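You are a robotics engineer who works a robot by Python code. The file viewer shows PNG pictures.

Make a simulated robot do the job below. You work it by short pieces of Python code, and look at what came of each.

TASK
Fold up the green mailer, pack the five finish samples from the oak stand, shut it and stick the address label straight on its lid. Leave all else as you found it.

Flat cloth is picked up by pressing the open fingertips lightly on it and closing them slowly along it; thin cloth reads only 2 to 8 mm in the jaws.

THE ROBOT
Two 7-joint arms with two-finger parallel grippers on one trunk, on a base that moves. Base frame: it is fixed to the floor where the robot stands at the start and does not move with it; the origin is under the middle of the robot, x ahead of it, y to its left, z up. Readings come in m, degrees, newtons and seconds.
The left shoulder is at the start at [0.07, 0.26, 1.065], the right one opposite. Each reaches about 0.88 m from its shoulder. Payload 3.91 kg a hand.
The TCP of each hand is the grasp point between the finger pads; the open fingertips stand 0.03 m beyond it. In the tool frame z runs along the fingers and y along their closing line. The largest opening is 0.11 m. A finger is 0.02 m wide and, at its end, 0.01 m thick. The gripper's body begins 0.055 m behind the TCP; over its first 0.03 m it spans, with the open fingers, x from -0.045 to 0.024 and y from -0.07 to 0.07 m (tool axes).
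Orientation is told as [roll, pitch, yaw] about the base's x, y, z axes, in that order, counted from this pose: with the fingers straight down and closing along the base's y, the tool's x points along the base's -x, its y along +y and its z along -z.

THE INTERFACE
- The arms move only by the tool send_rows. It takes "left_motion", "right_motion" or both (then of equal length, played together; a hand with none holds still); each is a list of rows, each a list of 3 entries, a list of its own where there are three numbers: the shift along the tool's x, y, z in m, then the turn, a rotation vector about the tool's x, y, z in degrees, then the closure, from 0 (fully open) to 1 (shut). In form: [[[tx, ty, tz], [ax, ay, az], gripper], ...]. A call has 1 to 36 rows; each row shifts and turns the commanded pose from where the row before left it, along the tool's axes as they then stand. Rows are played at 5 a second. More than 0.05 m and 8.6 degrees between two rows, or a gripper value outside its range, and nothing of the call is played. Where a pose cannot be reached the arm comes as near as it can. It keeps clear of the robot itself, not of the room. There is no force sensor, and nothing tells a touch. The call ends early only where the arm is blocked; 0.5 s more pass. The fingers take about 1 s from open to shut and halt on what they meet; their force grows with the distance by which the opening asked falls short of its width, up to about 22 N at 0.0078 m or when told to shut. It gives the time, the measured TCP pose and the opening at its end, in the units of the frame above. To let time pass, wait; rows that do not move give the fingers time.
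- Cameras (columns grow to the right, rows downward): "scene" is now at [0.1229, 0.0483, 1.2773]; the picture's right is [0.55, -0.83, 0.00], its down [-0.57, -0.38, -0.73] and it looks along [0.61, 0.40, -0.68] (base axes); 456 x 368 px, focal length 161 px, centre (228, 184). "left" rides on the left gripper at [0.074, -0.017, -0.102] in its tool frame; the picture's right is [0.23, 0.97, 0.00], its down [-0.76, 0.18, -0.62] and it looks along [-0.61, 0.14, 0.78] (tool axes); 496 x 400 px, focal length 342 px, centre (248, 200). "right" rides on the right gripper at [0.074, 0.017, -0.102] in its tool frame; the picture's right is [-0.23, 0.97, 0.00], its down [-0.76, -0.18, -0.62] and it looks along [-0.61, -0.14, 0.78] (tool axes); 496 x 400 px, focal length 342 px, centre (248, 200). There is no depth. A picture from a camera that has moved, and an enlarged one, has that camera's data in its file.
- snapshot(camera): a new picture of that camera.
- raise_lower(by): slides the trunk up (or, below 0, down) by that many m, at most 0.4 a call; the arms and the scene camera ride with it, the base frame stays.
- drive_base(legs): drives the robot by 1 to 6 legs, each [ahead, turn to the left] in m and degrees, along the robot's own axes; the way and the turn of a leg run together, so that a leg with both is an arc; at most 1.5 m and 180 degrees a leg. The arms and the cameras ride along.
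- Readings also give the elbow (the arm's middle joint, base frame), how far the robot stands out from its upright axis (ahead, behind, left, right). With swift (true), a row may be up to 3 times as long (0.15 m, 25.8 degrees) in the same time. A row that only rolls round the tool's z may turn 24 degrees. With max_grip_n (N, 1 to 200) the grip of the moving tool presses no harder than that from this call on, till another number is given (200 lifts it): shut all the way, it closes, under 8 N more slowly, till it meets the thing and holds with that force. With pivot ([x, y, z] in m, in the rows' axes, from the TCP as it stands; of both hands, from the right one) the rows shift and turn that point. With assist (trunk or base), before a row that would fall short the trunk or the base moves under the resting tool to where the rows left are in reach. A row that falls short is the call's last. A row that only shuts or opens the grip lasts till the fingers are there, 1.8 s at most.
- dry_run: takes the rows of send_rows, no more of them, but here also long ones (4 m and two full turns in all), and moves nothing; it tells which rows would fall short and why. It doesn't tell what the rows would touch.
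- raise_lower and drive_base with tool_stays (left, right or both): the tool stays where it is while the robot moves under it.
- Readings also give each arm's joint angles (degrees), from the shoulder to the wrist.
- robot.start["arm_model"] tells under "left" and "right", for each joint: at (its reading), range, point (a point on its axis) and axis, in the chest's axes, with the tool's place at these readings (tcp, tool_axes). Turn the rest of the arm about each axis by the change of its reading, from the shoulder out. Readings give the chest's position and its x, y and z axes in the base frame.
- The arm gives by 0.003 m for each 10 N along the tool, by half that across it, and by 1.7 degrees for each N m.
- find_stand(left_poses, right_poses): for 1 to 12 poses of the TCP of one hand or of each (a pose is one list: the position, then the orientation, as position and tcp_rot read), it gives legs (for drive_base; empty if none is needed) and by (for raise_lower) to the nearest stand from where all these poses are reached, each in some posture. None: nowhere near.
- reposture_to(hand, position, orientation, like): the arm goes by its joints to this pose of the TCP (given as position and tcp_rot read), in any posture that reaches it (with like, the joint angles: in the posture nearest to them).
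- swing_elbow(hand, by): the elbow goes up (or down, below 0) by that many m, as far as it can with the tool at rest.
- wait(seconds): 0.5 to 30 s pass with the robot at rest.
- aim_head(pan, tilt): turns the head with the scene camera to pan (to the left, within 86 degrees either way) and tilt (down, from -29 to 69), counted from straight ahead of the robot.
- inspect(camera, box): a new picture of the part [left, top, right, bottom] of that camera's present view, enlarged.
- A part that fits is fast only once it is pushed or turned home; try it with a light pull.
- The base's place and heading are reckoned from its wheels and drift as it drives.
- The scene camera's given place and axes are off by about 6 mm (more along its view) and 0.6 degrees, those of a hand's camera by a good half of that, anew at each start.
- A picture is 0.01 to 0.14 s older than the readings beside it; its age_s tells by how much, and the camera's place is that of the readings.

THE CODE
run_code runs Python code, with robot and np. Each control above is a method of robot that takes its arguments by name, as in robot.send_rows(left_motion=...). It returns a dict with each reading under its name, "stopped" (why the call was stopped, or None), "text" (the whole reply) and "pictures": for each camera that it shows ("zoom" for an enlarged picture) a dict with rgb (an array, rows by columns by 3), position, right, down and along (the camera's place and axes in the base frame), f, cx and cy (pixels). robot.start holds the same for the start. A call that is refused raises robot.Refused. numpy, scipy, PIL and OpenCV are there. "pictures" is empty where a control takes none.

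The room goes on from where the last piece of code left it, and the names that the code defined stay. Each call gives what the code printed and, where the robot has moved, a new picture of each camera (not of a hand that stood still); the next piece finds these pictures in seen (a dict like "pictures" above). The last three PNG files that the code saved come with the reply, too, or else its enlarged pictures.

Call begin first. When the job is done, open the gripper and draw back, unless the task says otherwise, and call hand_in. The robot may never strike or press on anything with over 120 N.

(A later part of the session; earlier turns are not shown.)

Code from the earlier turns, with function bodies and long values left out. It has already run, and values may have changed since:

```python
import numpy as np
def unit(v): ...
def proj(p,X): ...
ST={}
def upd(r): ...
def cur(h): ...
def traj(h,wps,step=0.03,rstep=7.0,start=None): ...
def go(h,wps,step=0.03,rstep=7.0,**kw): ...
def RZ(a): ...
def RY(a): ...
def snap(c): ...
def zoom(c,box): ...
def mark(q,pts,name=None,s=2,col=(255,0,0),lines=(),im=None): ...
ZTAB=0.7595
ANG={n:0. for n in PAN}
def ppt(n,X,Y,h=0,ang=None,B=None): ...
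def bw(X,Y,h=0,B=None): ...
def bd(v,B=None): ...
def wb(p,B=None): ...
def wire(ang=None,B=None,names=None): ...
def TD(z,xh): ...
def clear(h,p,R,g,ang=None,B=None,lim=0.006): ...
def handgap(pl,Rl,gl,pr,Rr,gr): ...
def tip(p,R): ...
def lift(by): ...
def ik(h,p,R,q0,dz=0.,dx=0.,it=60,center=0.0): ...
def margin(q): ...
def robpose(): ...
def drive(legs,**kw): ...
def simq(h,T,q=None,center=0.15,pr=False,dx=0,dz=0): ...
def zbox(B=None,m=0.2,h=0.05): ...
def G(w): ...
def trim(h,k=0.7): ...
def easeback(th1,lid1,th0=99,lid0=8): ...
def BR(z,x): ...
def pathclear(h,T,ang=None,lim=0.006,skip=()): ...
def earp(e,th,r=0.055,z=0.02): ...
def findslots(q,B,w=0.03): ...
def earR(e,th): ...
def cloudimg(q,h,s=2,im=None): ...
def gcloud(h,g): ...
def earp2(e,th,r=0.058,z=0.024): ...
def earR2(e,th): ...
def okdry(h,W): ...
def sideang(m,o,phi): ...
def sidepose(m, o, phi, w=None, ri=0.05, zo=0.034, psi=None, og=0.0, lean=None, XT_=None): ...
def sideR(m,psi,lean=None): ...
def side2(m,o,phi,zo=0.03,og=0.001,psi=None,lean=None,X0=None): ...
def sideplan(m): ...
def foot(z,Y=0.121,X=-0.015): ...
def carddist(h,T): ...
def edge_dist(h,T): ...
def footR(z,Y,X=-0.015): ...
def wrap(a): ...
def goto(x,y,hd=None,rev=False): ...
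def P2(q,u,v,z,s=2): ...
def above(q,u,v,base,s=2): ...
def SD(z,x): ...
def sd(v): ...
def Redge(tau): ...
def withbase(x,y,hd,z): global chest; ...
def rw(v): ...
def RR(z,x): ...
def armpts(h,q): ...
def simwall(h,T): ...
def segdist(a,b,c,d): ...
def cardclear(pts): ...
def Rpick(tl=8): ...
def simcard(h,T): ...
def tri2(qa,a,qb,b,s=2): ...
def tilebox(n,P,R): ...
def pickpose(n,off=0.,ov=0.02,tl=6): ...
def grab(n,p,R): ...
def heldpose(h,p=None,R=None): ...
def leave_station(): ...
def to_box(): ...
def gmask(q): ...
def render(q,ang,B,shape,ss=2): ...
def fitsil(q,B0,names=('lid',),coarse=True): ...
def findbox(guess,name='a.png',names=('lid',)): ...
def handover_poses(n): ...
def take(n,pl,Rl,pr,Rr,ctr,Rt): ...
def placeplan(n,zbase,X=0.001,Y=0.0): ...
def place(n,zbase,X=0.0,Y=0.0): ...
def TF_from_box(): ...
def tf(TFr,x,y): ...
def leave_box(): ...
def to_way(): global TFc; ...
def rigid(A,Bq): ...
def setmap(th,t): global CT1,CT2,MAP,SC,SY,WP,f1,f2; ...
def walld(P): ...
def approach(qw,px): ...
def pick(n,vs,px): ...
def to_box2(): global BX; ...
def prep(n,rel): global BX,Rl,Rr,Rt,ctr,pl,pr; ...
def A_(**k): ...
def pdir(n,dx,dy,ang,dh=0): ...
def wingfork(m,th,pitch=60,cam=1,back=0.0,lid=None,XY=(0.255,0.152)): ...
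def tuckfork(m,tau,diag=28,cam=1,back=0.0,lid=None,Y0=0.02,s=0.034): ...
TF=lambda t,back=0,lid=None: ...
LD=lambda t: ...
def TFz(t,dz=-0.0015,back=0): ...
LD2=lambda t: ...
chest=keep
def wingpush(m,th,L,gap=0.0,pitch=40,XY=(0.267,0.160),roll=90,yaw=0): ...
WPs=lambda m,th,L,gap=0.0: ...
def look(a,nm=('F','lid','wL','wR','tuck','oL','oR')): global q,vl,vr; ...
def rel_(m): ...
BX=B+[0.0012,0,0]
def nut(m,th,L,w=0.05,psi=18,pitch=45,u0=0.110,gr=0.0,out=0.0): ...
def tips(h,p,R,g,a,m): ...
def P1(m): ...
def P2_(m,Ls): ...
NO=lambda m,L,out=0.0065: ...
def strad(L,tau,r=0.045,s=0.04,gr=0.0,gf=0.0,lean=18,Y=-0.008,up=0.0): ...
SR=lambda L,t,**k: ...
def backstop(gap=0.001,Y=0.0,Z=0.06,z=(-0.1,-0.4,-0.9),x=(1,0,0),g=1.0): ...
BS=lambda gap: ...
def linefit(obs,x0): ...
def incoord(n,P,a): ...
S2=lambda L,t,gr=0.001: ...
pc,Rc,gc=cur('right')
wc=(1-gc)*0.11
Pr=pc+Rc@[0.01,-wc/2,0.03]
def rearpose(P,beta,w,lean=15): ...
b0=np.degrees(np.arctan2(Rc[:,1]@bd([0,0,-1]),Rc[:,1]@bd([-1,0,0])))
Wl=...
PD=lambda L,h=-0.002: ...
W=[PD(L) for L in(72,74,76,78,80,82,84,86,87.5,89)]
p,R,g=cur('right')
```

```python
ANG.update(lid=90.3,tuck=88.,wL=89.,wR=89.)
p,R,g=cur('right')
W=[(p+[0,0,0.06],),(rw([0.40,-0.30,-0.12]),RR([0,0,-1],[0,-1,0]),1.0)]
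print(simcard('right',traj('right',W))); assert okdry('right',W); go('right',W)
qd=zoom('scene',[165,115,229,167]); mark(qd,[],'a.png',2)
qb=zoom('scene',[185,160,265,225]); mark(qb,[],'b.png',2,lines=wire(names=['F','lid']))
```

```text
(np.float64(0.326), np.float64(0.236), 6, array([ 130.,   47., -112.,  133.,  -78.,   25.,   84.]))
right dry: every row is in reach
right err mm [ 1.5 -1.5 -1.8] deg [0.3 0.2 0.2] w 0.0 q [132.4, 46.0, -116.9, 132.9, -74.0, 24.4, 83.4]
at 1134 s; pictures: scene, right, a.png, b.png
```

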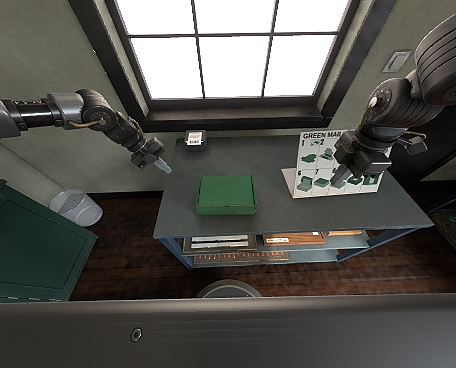

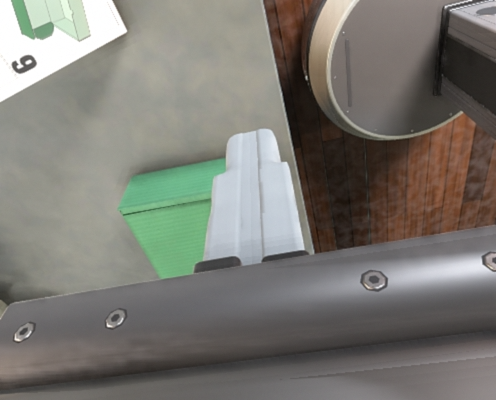

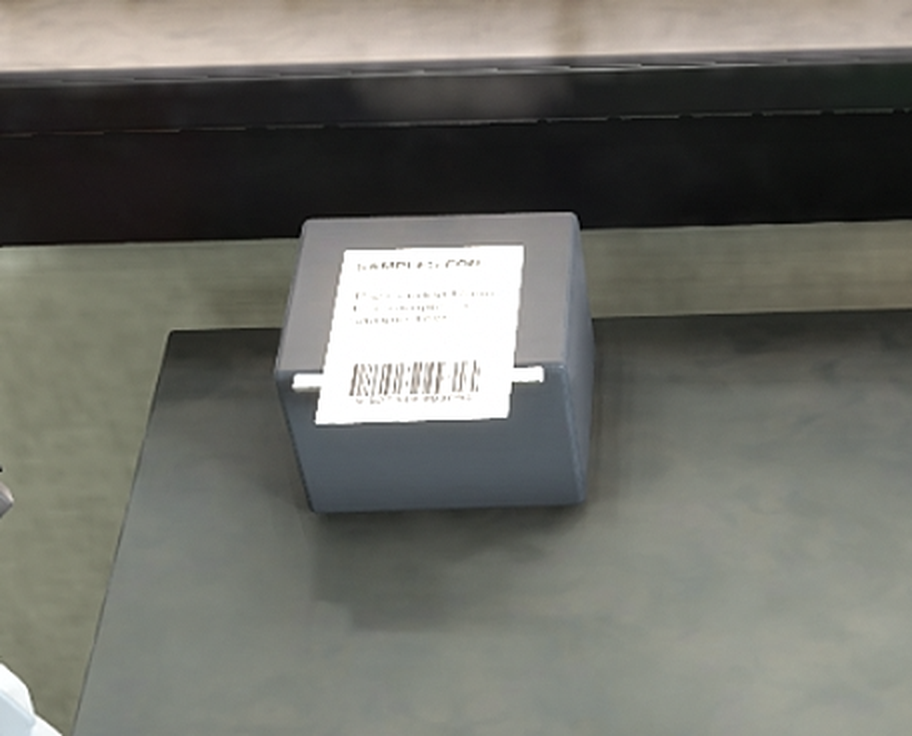

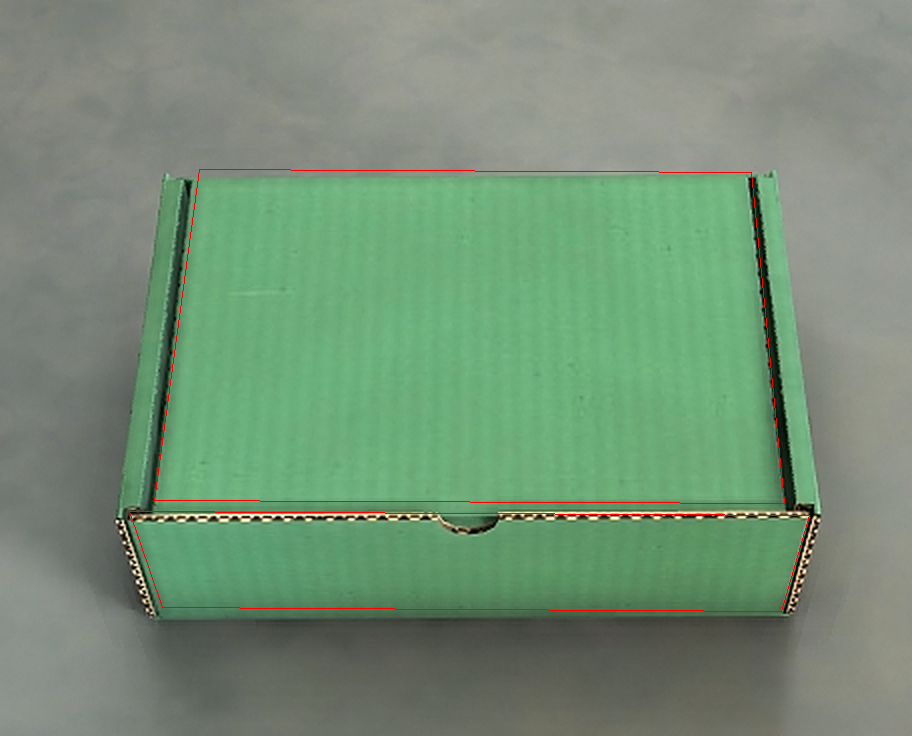

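```python
d1,d2=P2(qd,312,513,ZTAB),P2(qd,584,502,ZTAB); print(wb(d1),wb(d2),np.linalg.norm(d1-d2))
t1,t2=above(qd,276,374,d1),above(qd,566,363,d2); print(t1,t2)
zt=(np.ravel(t1)[-1]+np.ravel(t2)[-1])/2 if np.size(t1)==3 else (t1+t2)/2; print(zt)
LB=[P2(qd,*uv,zt) for uv in((345,250),(524,246),(508,417),(315,424))]
print([wb(x).round(4) for x in LB]); print([wb(P2(qd,*uv,zt)).round(4) for uv in((303,216),(577,211),(566,363),(276,374))])
print('table',wb(P2(qd,170,330,ZTAB)), robpose(), wb(robpose()[0]), chest()[0])
```

```text
[ 0.3393  0.2476 -0.0015] [ 0.3468  0.1311 -0.0015] 0.11679124784690562
[0.5876 0.4199 0.8324] [0.6236 0.3084 0.8323]
0.8323473969049757
[array([0.4235, 0.2323, 0.0713]), array([0.4265, 0.1559, 0.0713]), array([0.3127, 0.1499, 0.0713]), array([0.3082, 0.2261, 0.0713])]
[array([0.4481, 0.2544, 0.0713]), array([0.452 , 0.1356, 0.0713]), array([0.3469, 0.1301, 0.0713]), array([0.3395, 0.2471, 0.0713])]
table [ 0.4661  0.3349 -0.0015] (array([-0.2038, -0.0505,  0.    ]), np.float64(15.700000000000017)) [-0.5433 -0.0141 -0.761 ] [-0.2015 -0.0517  1.2163]
at 1134 s; pictures: none, as the robot has not moved
```

```python
Lc=np.mean(LB,0)
def lookpose(h,target,view,dist,upv):
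    # tool pose so that the camera looks at target (a little above the picture's middle)
    sg=1 if h=='left' else -1
    al=unit(np.array([-0.61,0.14*sg,0.78])-0.30*np.array([-0.76,0.18*sg,-0.62])); cpos=np.array([0.074,-0.017*sg,-0.102])
    A=TD(al,[1,0,0]); Bm=TD(unit(np.array(view,float)),upv); R=Bm@A.T
    return target-unit(np.array(view,float))*dist-R@cpos,R
go('left',[(cur('left')[0]+[0,0,0.08],)],quiet=True); lift(-0.08)
V1=lookpose('left',Lc,bd([0.25,0,-1]),0.23,bd([1,0,0])); V2=lookpose('left',Lc,bd([0.45,-0.75,-0.45]),0.24,bd([0,0.3,-1]))
V1=lookpose('left',Lc,bd([0.55,-0.45,-0.8]),0.24,bd([0,1,0]))
for V in(V1,):
    print(np.round(wb(V[0]),3),np.round(RZ(BX[2]).T@V[1],2),simq('left',traj('left',[V])),okdry('left',[V]))
```

```text
left (array([-0.0008, -0.001 ,  0.0012]), array([ 0.052, -0.098, -0.182]))
right (array([-0.0002, -0.0005, -0.0027]), array([ 0.1233, -0.0692, -0.0001]))
[0.9588, -0.4919, 1.1366] None
left dry: left hand would fall short: row 10 (row 10: joint 3 at its end (1 is at the shoulder); short by 0.018 m and 4.0 degrees; the last pose is in reach with the trunk moved by -0.05 m; with assist the robot looks for a place from which the rows are in reach)
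[0.307 0.212 0.174] [[ 0.03  0.87  0.49]
 [ 1.   -0.01 -0.06]
 [-0.05  0.49 -0.87]] (0, np.float64(0.0181), array([  93.,   -4., -147.,   11.,  -35.,   43.,   51.])) False
at 1137 s; pictures: scene, right
```

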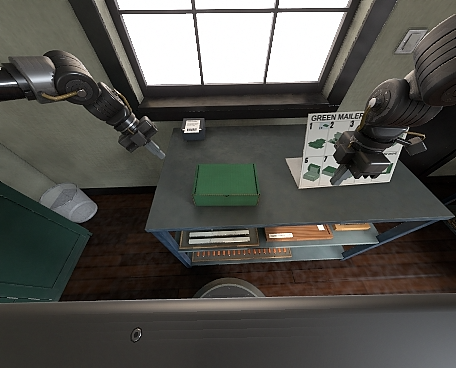

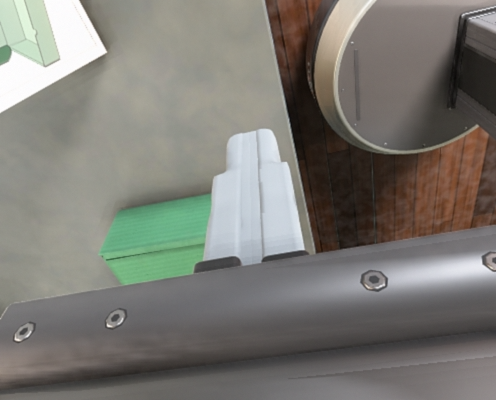

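```python
LY=3.2
def Rg(p,ly=None):
    ly=LY if ly is None else ly
    return RZ(ly)@BR([np.cos(np.radians(p)),0,-np.sin(np.radians(p))],[0,1,0])
Lf=(LB[2]+LB[3])/2
V1=(tip(Lc+bd([-0.06,0.055,0.075]),Rg(50)),Rg(50),0.0); V2=(tip(Lf+bd([-0.035,0.04,0.025]),Rg(24)),Rg(24),0.0)
Gp=(tip(Lf+bd([0.02,0,0]),Rg(18)),Rg(18))
print(simq('left',traj('left',[V1])),simq('left',traj('left',[V1,V2])),simq('left',traj('left',[V1,V2,Gp])),clear('left',*Gp,0.8,lim=0.06),pathclear('left',traj('left',[V1,V2]),lim=0.04))
assert okdry('left',[V1,V2]); okdry('left',[V1,V2,Gp])
go('left',[V1]); upd(robot.wait(seconds=0.5)); v1=snap('left')
P=np.array([proj(v1,x) for x in LB]); c=P.mean(0); r=max(np.ptp(P[:,0])/1.24,np.ptp(P[:,1]))*0.75
z1=zoom('left',[max(0,c[0]-r*1.24),max(0,c[1]-r),c[0]+r*1.24,c[1]+r]); mark(z1,LB,'a.png',2)
```

```text
(31, np.float64(0.0), array([  93.,   12., -103.,   37.,  -50.,   -7.,   28.])) (31, np.float64(0.0), array([  82.,   27., -109.,   74.,  -11.,  -45.,   25.])) (31, np.float64(0.0), array([  75.,   14., -109.,   50.,    1.,  -37.,   18.])) {'B': (29.0, 'wrist'), 'eBL': (35.8, 'wrist'), 'oL': (32.4, 'wrist'), 'tL': (32.4, 'wrist'), 'iL': (36.2, 'wrist'), 'lid': (36.8, 'wrist'), 'wL': (36.9, 'wrist'), 'table': (41.1, 'body')} {'table': (38.5, 'f-', 14)}
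left dry: every row is in reach
left dry: every row is in reach
left err mm [-0.1 -1.6  1.4] deg [-0.  -0.2 -0.1] w 0.1103 q [95.9, 12.2, -112.1, 41.0, -46.6, -3.2, 35.8]
at 1141 s; pictures: scene, left, a.png
```

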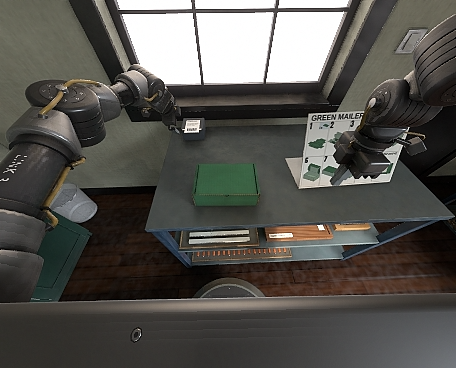

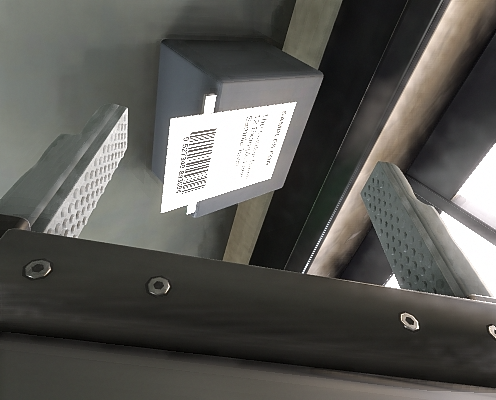

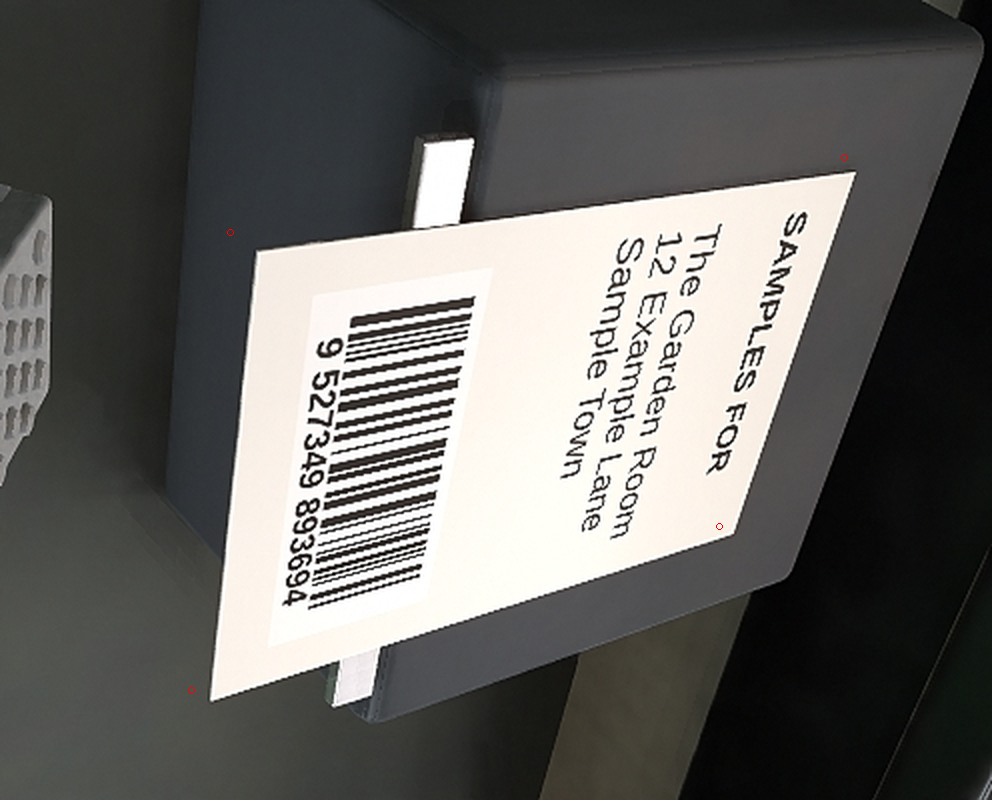

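```python
go('left',[(tip(Lf+bd([-0.045,0.045,0.05]),Rg(35)),Rg(35),G(0.08)),V2[:2]+(G(0.08),)]); upd(robot.wait(seconds=0.5)); v2=snap('left')
P=np.array([proj(v2,x) for x in LB]); c=P.mean(0); r=max(np.ptp(P[:,0])/1.24,np.ptp(P[:,1]))*0.75
z2=zoom('left',[max(0,c[0]-r*1.24),max(0,c[1]-r),c[0]+r*1.24,c[1]+r]); mark(z2,LB,'a.png',2)
```

```text
left err mm [ 1.  -0.8 -0.4] deg [ 0.2 -0.2 -0.1] w 0.0799 q [89.0, 23.5, -121.6, 74.2, -11.8, -43.5, 37.6]
at 1143 s; pictures: scene, left, a.png
```

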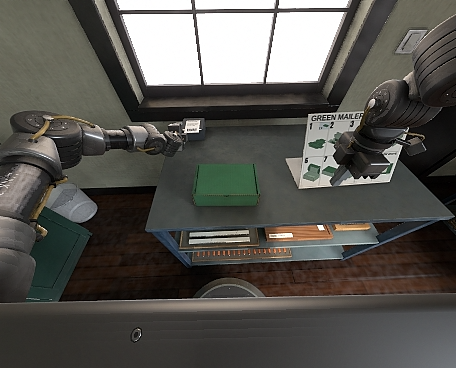

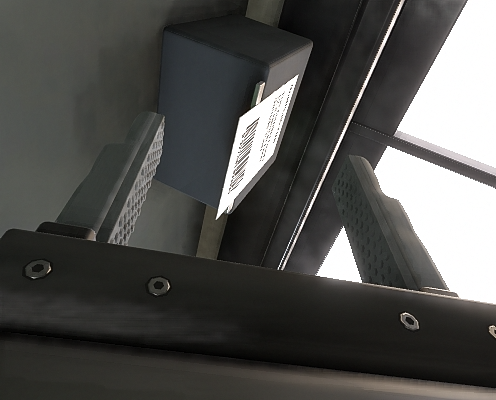

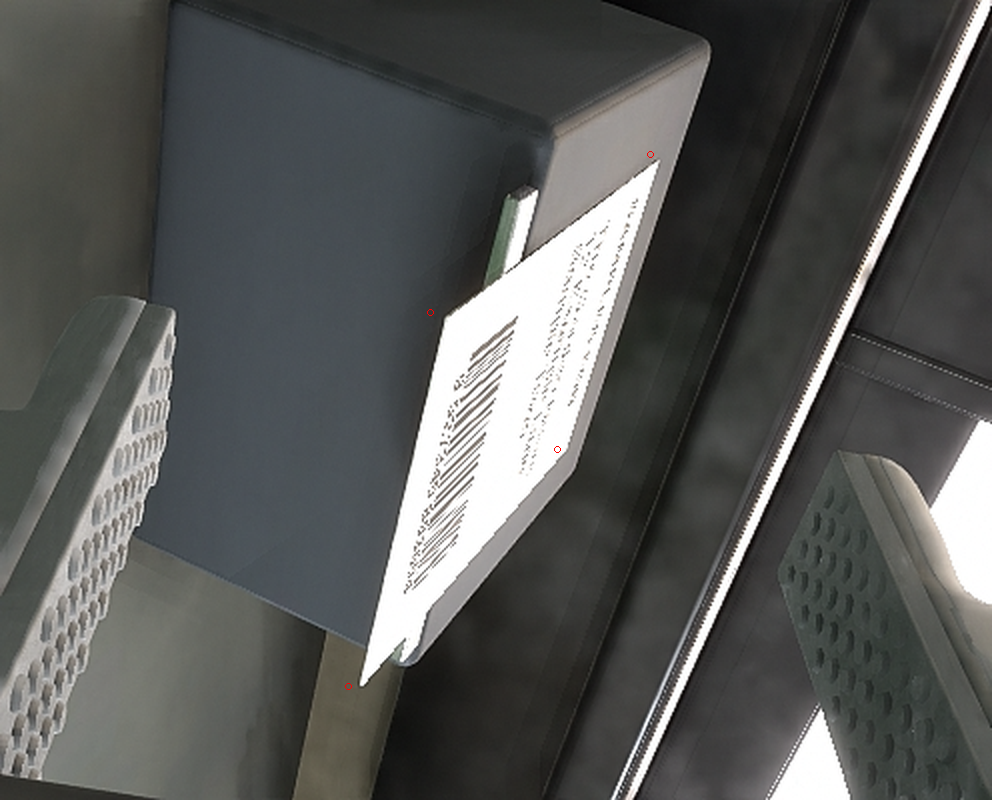

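```python
pa=[(856,172),(733,534),(210,701),(257,251),(424,138),(474,138)]; pb=[(659,160),(566,452),(360,688),(446,316),(521,200),(537,190)]
res=[tri2(z1,a_1,z2,b_1) for a_1,b_1 in zip(pa,pb)]; print(res)
pts=[np.array(r[0] if isinstance(r,tuple) else r) for r in res]
for x in pts: print(wb(x).round(4))
LB=pts[:4]; print([round(np.linalg.norm(LB[i]-LB[(i+1)%4]),4) for i in range(4)])
e=(LB[0]+LB[1]-LB[2]-LB[3]); e2=(LB[0]+LB[3]-LB[1]-LB[2]); print('yaw',np.degrees(np.arctan2(e[1],e[0]))-BX[2],np.degrees(np.arctan2(e2[1],e2[0]))-90-BX[2])
```

```text
[(array([0.6745, 0.4254, 0.8343]), [0.0004, 0.0004]), (array([0.6969, 0.3526, 0.8343]), [0.0, 0.0]), (array([0.5885, 0.3183, 0.8338]), [0.0002, 0.0002]), (array([0.5658, 0.3912, 0.8339]), [0.0005, 0.0005]), (array([0.5843, 0.4102, 0.8335]), [0.0002, 0.0002]), (array([0.5927, 0.4122, 0.8332]), [0.0004, 0.0004])]
[0.4251 0.231  0.0733]
[0.4289 0.155  0.0733]
[0.3154 0.1484 0.0728]
[0.3113 0.2246 0.0729]
[0.334  0.2385 0.0725]
[0.3425 0.2384 0.0722]
[np.float64(0.0762), np.float64(0.1137), np.float64(0.0763), np.float64(0.1139)]
yaw 3.255441574974416 2.9355804260720966
at 1143 s; pictures: none, as the robot has not moved
```

```python
LY=3.1; LYW=BX[2]+LY; Lf=(LB[2]+LB[3])/2; RL0=RZ(LYW); Lc=np.mean(LB,0)
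def labR(pitch,yaw=22,RL=None):
    RL=RL0 if RL is None else RL
    Rp=RL@RY(pitch); c,s=np.cos(np.radians(yaw)),np.sin(np.radians(yaw))
    return TD(Rp@[c,-s,0],Rp@[s,c,0])
print(RY(10)@[1,0,0])
Rq=labR(10); tq=Lf+RL0@[0.0145,0,-0.001]
Gq=(tip(tq,Rq),Rq)
pre=(Gq[0]+RL0@[-0.03,0,0.001],Rq,G(0.024))
W=[(pre[0]+RL0@[-0.02,0.01,0.015],labR(16),G(0.04)),pre]
T=traj('left',W+[Gq]); print(simq('left',T),pathclear('left',T,lim=0.05))
assert okdry('left',W+[Gq]); go('left',W,step=0.02); print(trim('left')); go('left',[(pre[0]+RL0@[0.002,0,0],)],quiet=True)
upd(robot.wait(seconds=0.5)); v=snap('left'); mark(v,LB+[tq],'a.png',2)
```

```text
[ 0.9848  0.     -0.1736]
(25, np.float64(0.0), array([  70.,   18., -110.,   42.,   22.,   -7.,   10.])) {'table': (25.4, 'body', 6)}
left dry: every row is in reach
left err mm [ 0.5 -1.4  1.2] deg [ 0.1 -0.3 -0.4] w 0.0241 q [75.8, 22.0, -124.2, 55.7, 27.9, -18.2, 16.7]
[ 0.9 -1.7  1.4]
at 1145 s; pictures: scene, left, a.png
```

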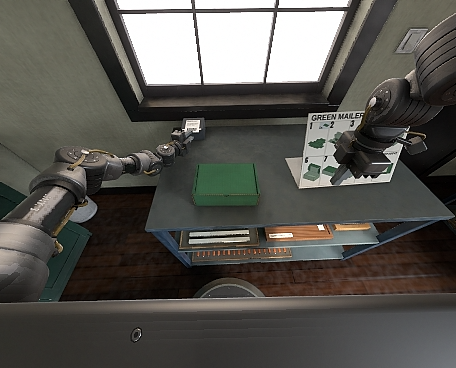

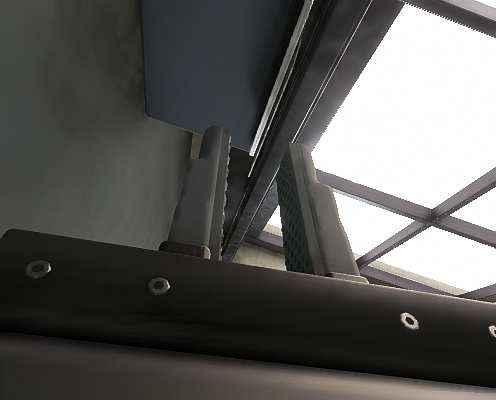

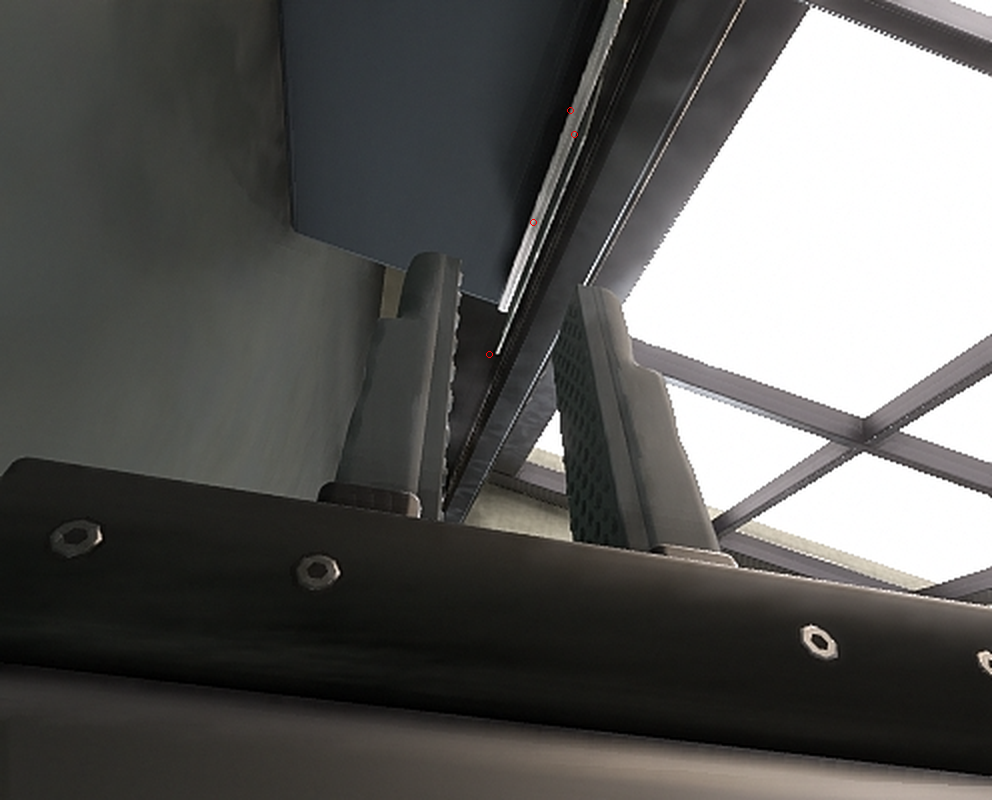

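```python
tq=Lf+RL0@[0.0145,0,0.0005]; Gq=(tip(tq,Rq),Rq)
go('left',[Gq+(G(0.018),5)]); go('left',[(None,None,None,2)],quiet=True)
v=snap('left'); mark(v,LB+[tq],'a.png',2)
go('left',[(None,None,G(0.010),3),(None,None,G(0.004),3),(None,None,1.0,3)])
v=snap('left'); mark(v,LB+[tq],'c.png',2)
qd2=zoom('scene',[160,100,224,152]); mark(qd2,LB,'b.png',2)
```

```text
left err mm [-0.8  0.3 -1.5] deg [-0.1  0.3  0.1] w 0.0178 q [73.7, 17.6, -121.8, 43.3, 24.6, -11.3, 20.2]
left err mm [-1.4 -0.9  3.2] deg [ 0.3 -0.8  0.2] w 0.0013 q [73.5, 17.4, -121.8, 42.9, 25.6, -11.6, 19.6]
at 1151 s; pictures: scene, left, a.png, c.png, b.png
```

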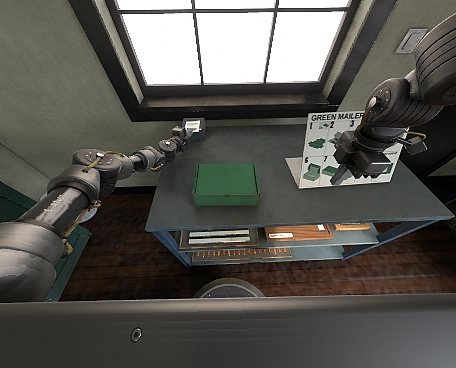

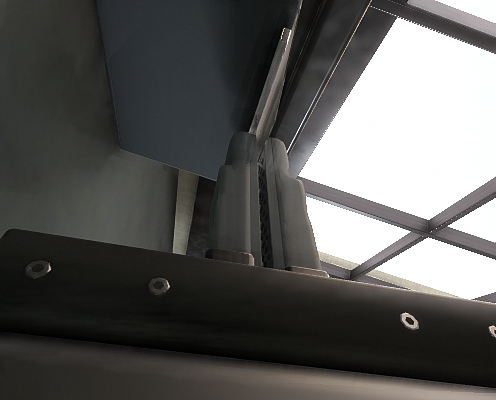

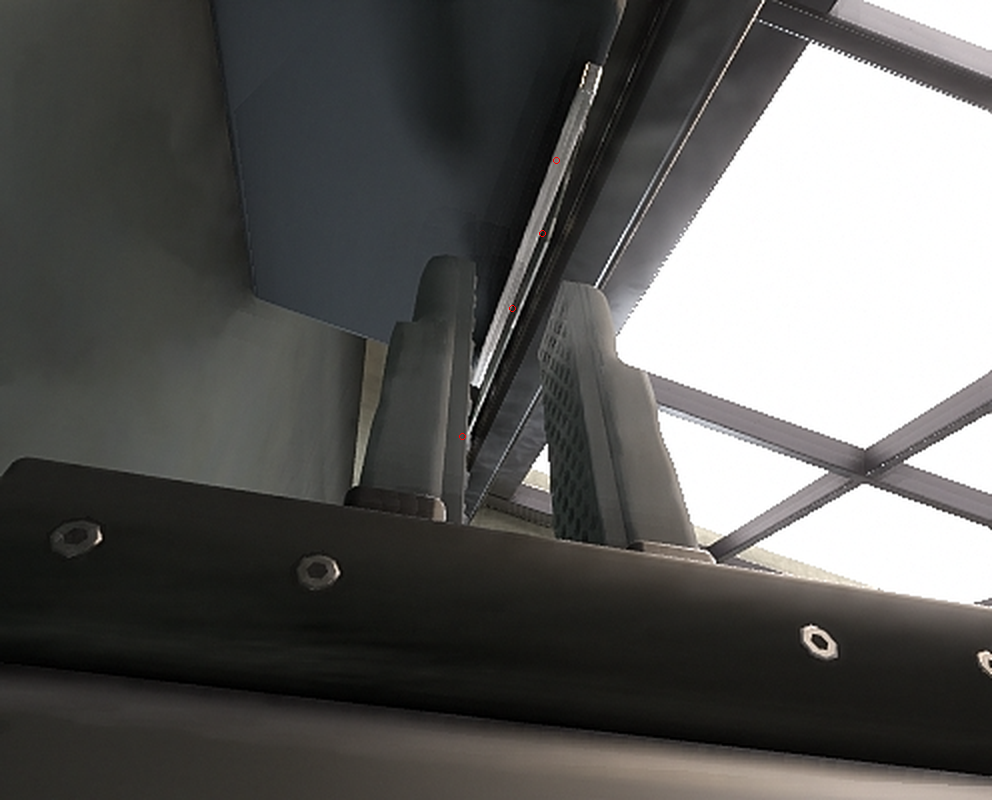

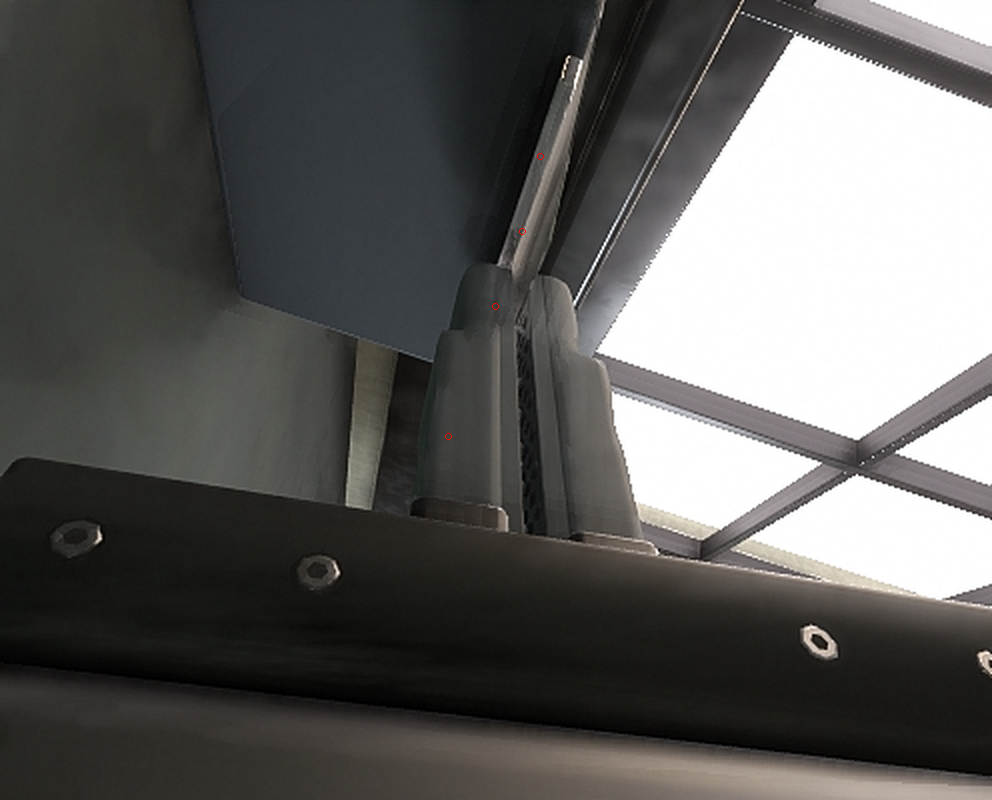

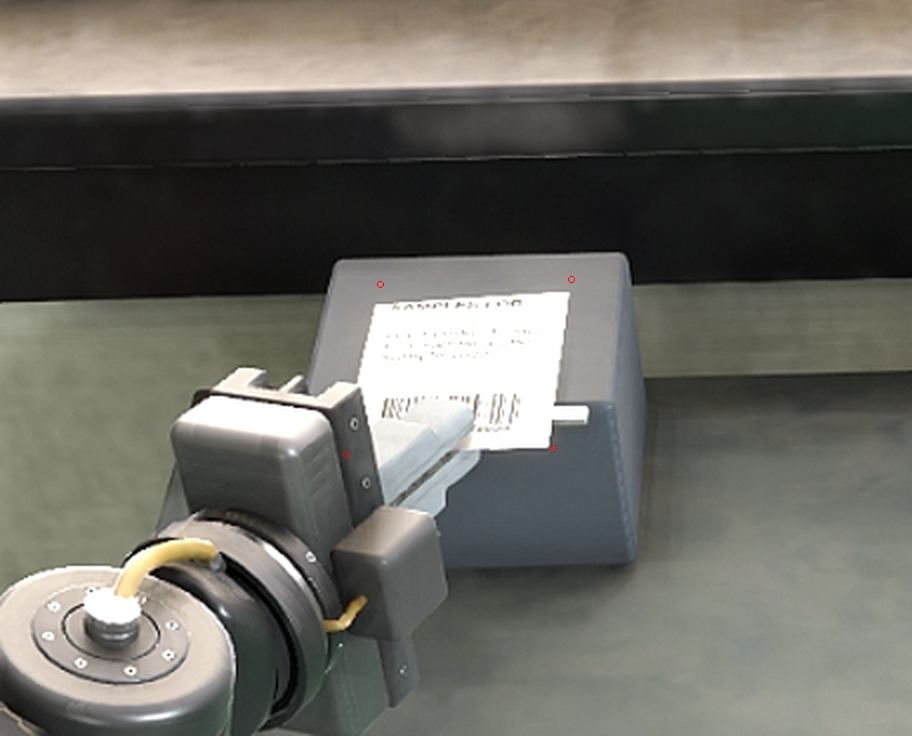

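```python
R1=labR(7)
go('left',[(tip(tq+[0,0,0.006],labR(8.5)),labR(8.5),None,2),(tip(tq+[0,0,0.012],R1),R1,None,3)])
v=snap('left'); mark(v,LB,'c.png',2)
qd2=zoom('scene',[160,100,224,152]); mark(qd2,LB,'b.png',2)
```

```text
left err mm [0.6 0.3 0.1] deg [0.  0.  0.1] w 0.0 q [73.5, 17.8, -121.7, 43.5, 27.7, -12.3, 18.0]
at 1152 s; pictures: scene, left, c.png, b.png
```

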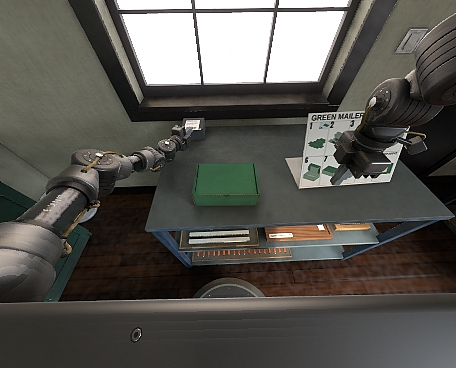

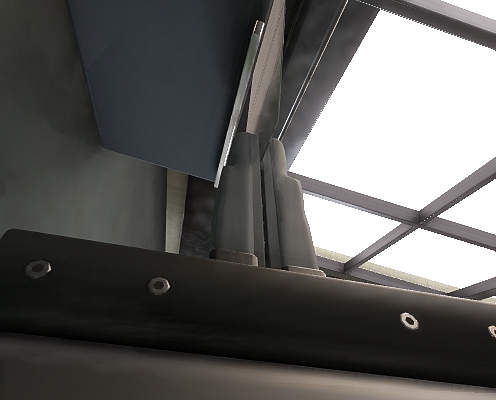

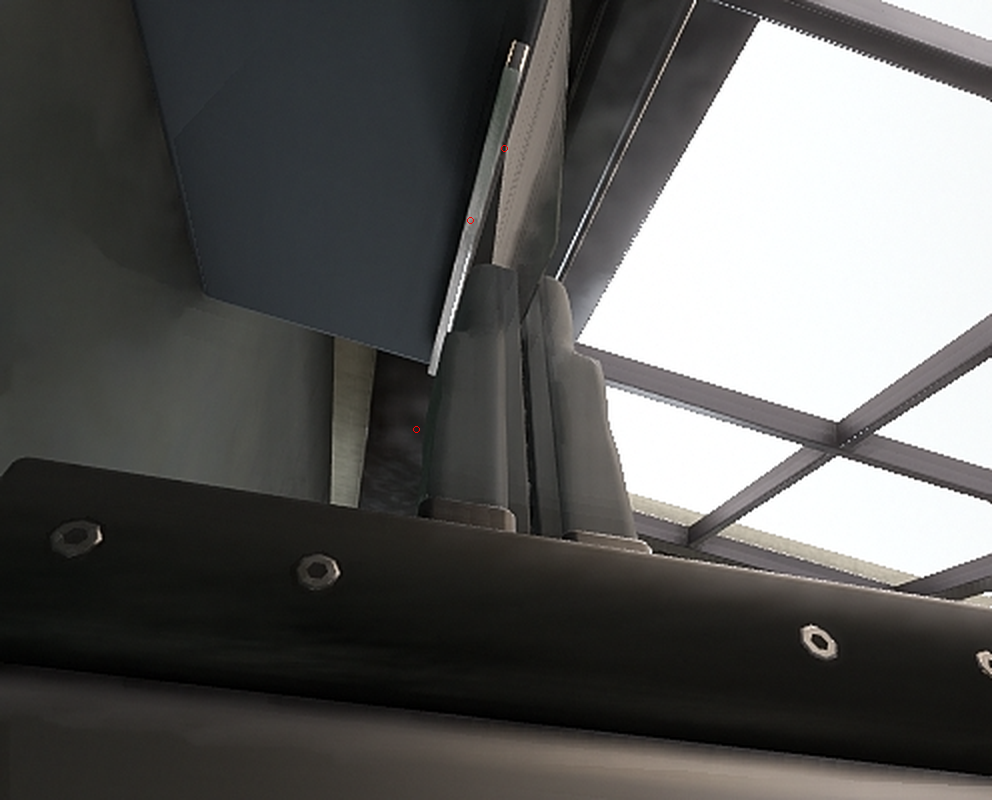

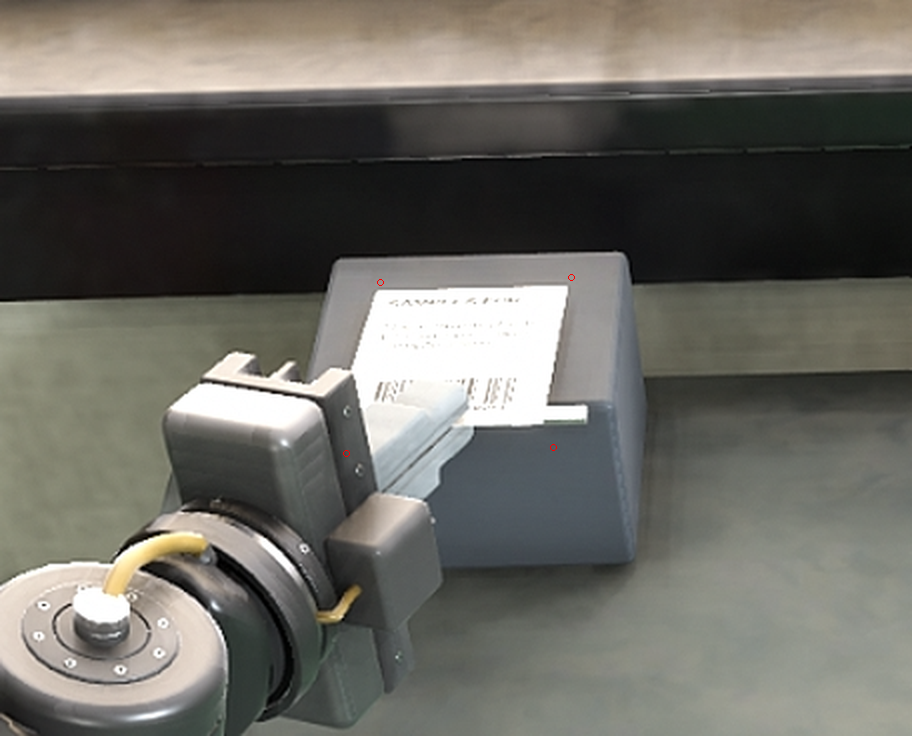

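```python
go('left',[(tip(tq+[0,0,0.02],R1),R1,None,3)])
go('left',[(tip(tq+RL0@[-0.01,0,0.04],R1),R1,None,4)])
v=snap('left'); mark(v,LB,'c.png',2)
qd2=zoom('scene',[160,100,224,152]); mark(qd2,LB,'b.png',2)
```

```text
left err mm [0.3 0.1 0.8] deg [-0.2  0.   0.1] w 0.0 q [74.7, 18.6, -121.5, 45.6, 27.0, -13.1, 17.7]
left err mm [-0.9 -0.6  0.8] deg [-0.2  0.   0.1] w 0.0 q [78.0, 22.2, -121.5, 55.0, 26.2, -17.2, 15.4]
at 1154 s; pictures: scene, left, c.png, b.png
```

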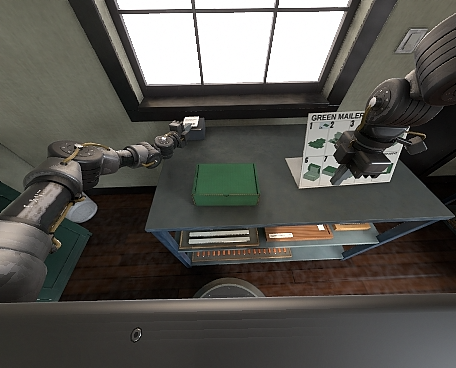

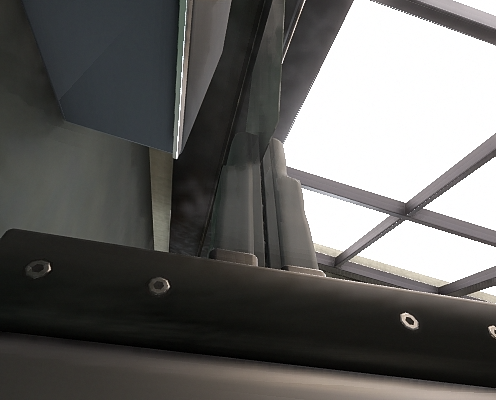

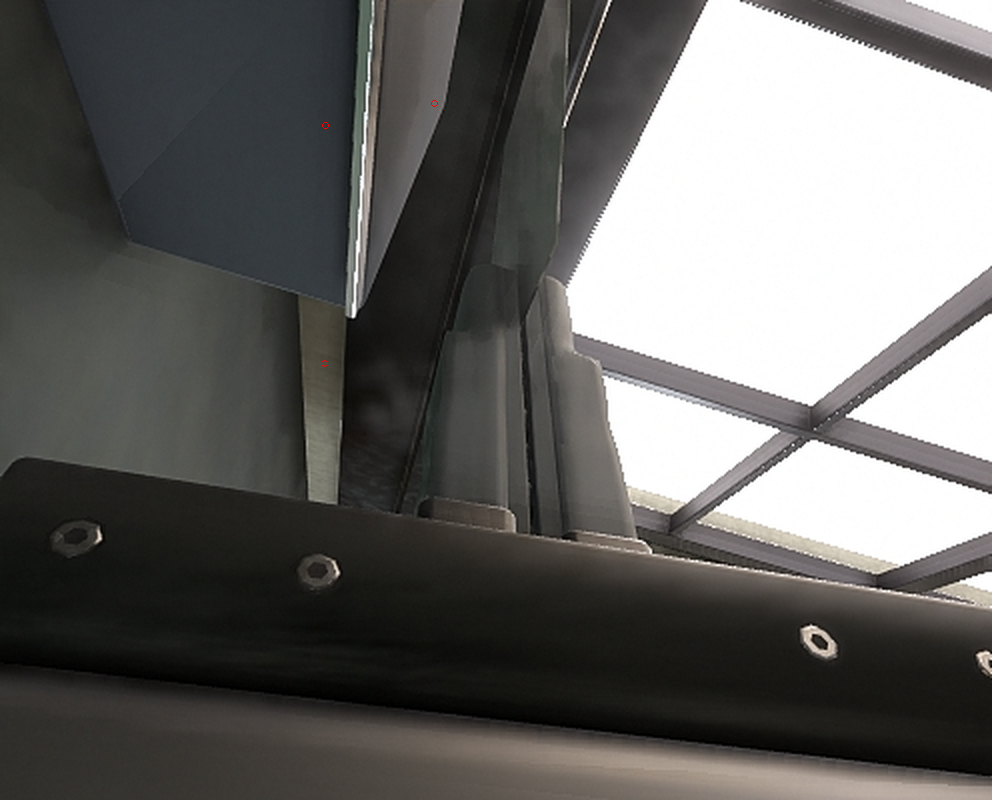

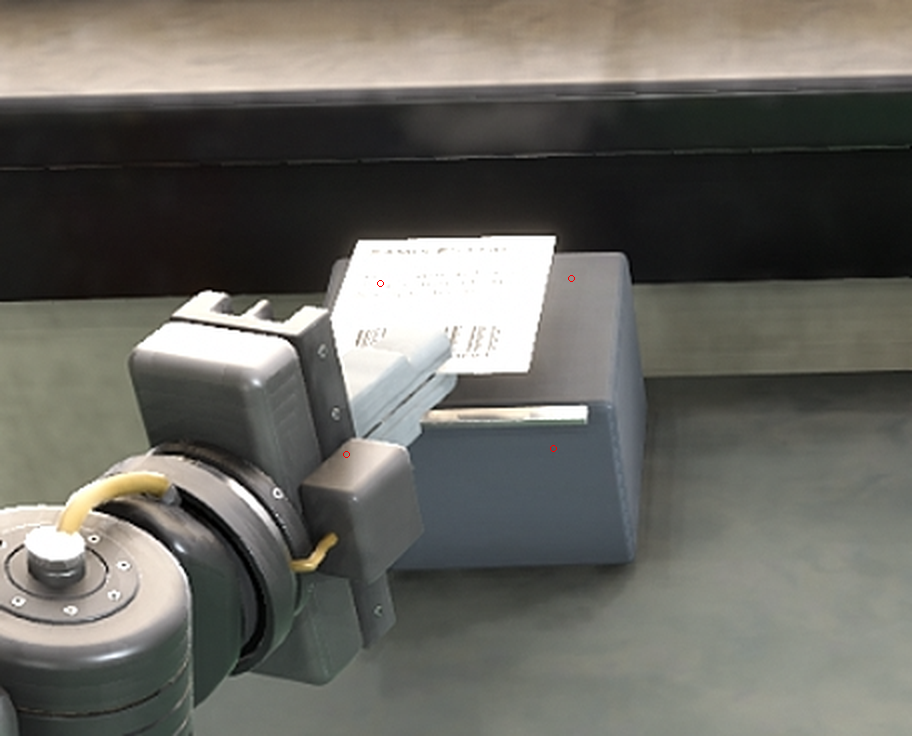

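```python
LLEN,LWID=0.1138,0.0762
Qlab=labR(0).T@RL0; tlab=np.array([0,0,0.03])+Qlab@[-0.0145,0,0]   # label front-centre and axes in the tool frame
def labcorners(p,R):
    RL=R@Qlab; F=p+R@tlab
    return [F+RL@[x,y,0] for x,y in((LLEN,LWID/2),(LLEN,-LWID/2),(0,-LWID/2),(0,LWID/2))]
def labpose(pitch,dz,Xb=0.0585,Y=0.0,yaw=0.0,zl=0.080):
    RL=RZ(BX[2]+yaw)@RY(pitch); R=RL@Qlab.T; back=bw(Xb,Y,zl+dz)
    return back-RL@[LLEN,0,0]-R@tlab,R
for pitch in(7,8,9,10,12): print(pitch,clear('left',*labpose(pitch,0),1.0,lim=0.04))
def rpress(X,Y,Z,z=(0.25,0.35,-0.9),g=1.0,x=(0.7,-0.7,0)):
    R=BR(unit(np.array(z)),x); Xc,_=gcloud('right',g); P=Xc@R.T; k=P[:,2].argmin()
    lowest=P[P[:,2]<P[k,2]+0.0005].mean(0); lowest[2]=P[k,2]
    return bw(X,Y,Z)-lowest,R,g
p_,h_=robpose(); cz=chest()[0][2]; keep=chest
for back in(0,0.05,0.10):
  for dz in(0,0.06):
    c_=p_+RZ(h_)@[-back,0,0]; withbase(c_[0],c_[1],h_,cz+dz); out=[]
    T=traj('left',[(labpose(9,0.05)[0]+bd([0.12,0.1,0]),labpose(9,0)[1]),labpose(9,0.05),labpose(9,0),(labpose(9,0)[0]+bd([-0.05,0,0.005]),)])
    q=np.array(ST['left_joint angles'],float); mm=99
    for p,R,g in T: q,e,pts=ik('left',p,R,q,it=10,center=0.1); mm=min(mm,margin(q))
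    out.append((q.round(),round(e,3),round(mm),np.round(wb(pts[3]),2)))
    q=np.array(ST['right_joint angles'],float)
    for p,R,g in traj('right',[rpress(0.048,0,0.15),rpress(0.048,0,0.081)]): q,e,pts=ik('right',p,R,q,it=10,center=0.1)
    out.append((q.round(),round(e,3),round(margin(q))))
    print(back,dz,out)
chest=keep
print(handgap(*labpose(9,0),1.0,*rpress(0.048,0,0.081)))
```

```text
7 {'F': (2.7, 'f-'), 'eFL': (36.3, 'cam'), 'oL': (36.1, 'cam'), 'lid': (2.2, 'f-'), 'tuck': (4.1, 'f-')}
8 {'F': (5.2, 'f-'), 'eFL': (35.9, 'cam'), 'oL': (35.8, 'cam'), 'lid': (4.3, 'f-'), 'tuck': (6.5, 'f-')}
9 {'F': (7.6, 'f-'), 'eFL': (35.4, 'cam'), 'oL': (35.4, 'cam'), 'lid': (6.2, 'f-'), 'tuck': (8.8, 'f-'), 'wL': (39.0, 'cam')}
10 {'F': (10.0, 'f-'), 'eFL': (34.8, 'cam'), 'oL': (34.9, 'cam'), 'lid': (7.9, 'f-'), 'tuck': (11.1, 'f-'), 'wL': (37.5, 'cam')}
12 {'F': (14.8, 'f-'), 'eFL': (34.7, 'cam'), 'oL': (34.8, 'cam'), 'iL': (39.6, 'cam'), 'lid': (11.2, 'f-'), 'tuck': (15.7, 'f-'), 'wL': (36.9, 'cam')}
0 0 [(array([  20.,   14.,  -86.,  131.,   75.,  -38., -106.]), np.float64(0.0), 2, array([-0.35,  0.32,  0.02])), (array([ 100.,   11., -111.,   92.,  -48.,   -3.,   38.]), np.float64(0.0), 34)]
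0 0.06 [(array([ 24.,  18., -96., 120.,  75., -32., -90.]), np.float64(0.0), 5, array([-0.34,  0.34,  0.09])), (array([  92.,   10., -112.,   88.,  -46.,   -8.,   33.]), np.float64(0.0), 33)]
0.05 0 [(array([ 36.,  17., -96., 124.,  79., -44., -90.]), np.float64(0.0), 4, array([-0.32,  0.33,  0.07])), (array([  99.,    8., -113.,   79.,  -46.,    4.,   31.]), np.float64(0.0), 31)]
0.05 0.06 [(array([  37.,   19., -104.,  113.,   76.,  -38.,  -76.]), np.float64(0.0), 8, array([-0.32,  0.34,  0.13])), (array([  92.,    7., -113.,   75.,  -44.,    0.,   26.]), np.float64(0.0), 30)]
0.1 0 [(array([ 45.,  20., -98., 116.,  69., -48., -72.]), np.float64(0.0), 15, array([-0.33,  0.35,  0.11])), (array([  98.,    3., -115.,   62.,  -46.,   13.,   23.]), np.float64(0.0), 26)]
0.1 0.06 [(array([ 25.,  19., -76., 109.,  47., -34., -72.]), np.float64(0.0), 20, array([-0.42,  0.34,  0.1 ])), (array([  91.,    2., -115.,   58.,  -43.,   10.,   19.]), np.float64(0.0), 25)]
(49, 'f+', 'body')
at 1154 s; pictures: none, as the robot has not moved
```

```python
p,R,g=cur('left'); go('left',[(p+RL0@[-0.04,0,0.03],)])
lift(0.06); drive([[-0.10,0]])
q0=snap('scene'); qb=zoom('scene',zbox(m=0.15,h=0.09)); a,B=fitsil(qb,BX,()) if 0 else fitsil(qb,BX,('lid',))
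mark(qb,[],'a.png',2,lines=wire(A_(),B,names=['F','lid','oL','oR'])); print(B-BX, ST['left_gripper_width'])
```

```text
left err mm [-1.3 -2.2  1.4] deg [-0.1  0.2  0.1] w 0.0 q [83.2, 28.6, -123.3, 72.7, 27.1, -26.1, 10.9]
left (array([-0.001 , -0.0014,  0.0013]), array([-0.075 ,  0.1112,  0.1008]))
right (array([-0.    , -0.0009, -0.0024]), array([0.0963, 0.0271, 0.    ]))
[0.9578, -0.4904, 1.1962] None
robot (array([-0.2961, -0.08  ,  0.    ]), np.float64(15.600000000000009)) None
fit [ 0.3148  0.0964 15.0439] {'lid': np.float64(88.30036241643408)} mismatch 0.031
[-0.0046 -0.0004  0.798 ] 0.0
at 1159 s; pictures: scene, right, left, a.png
```

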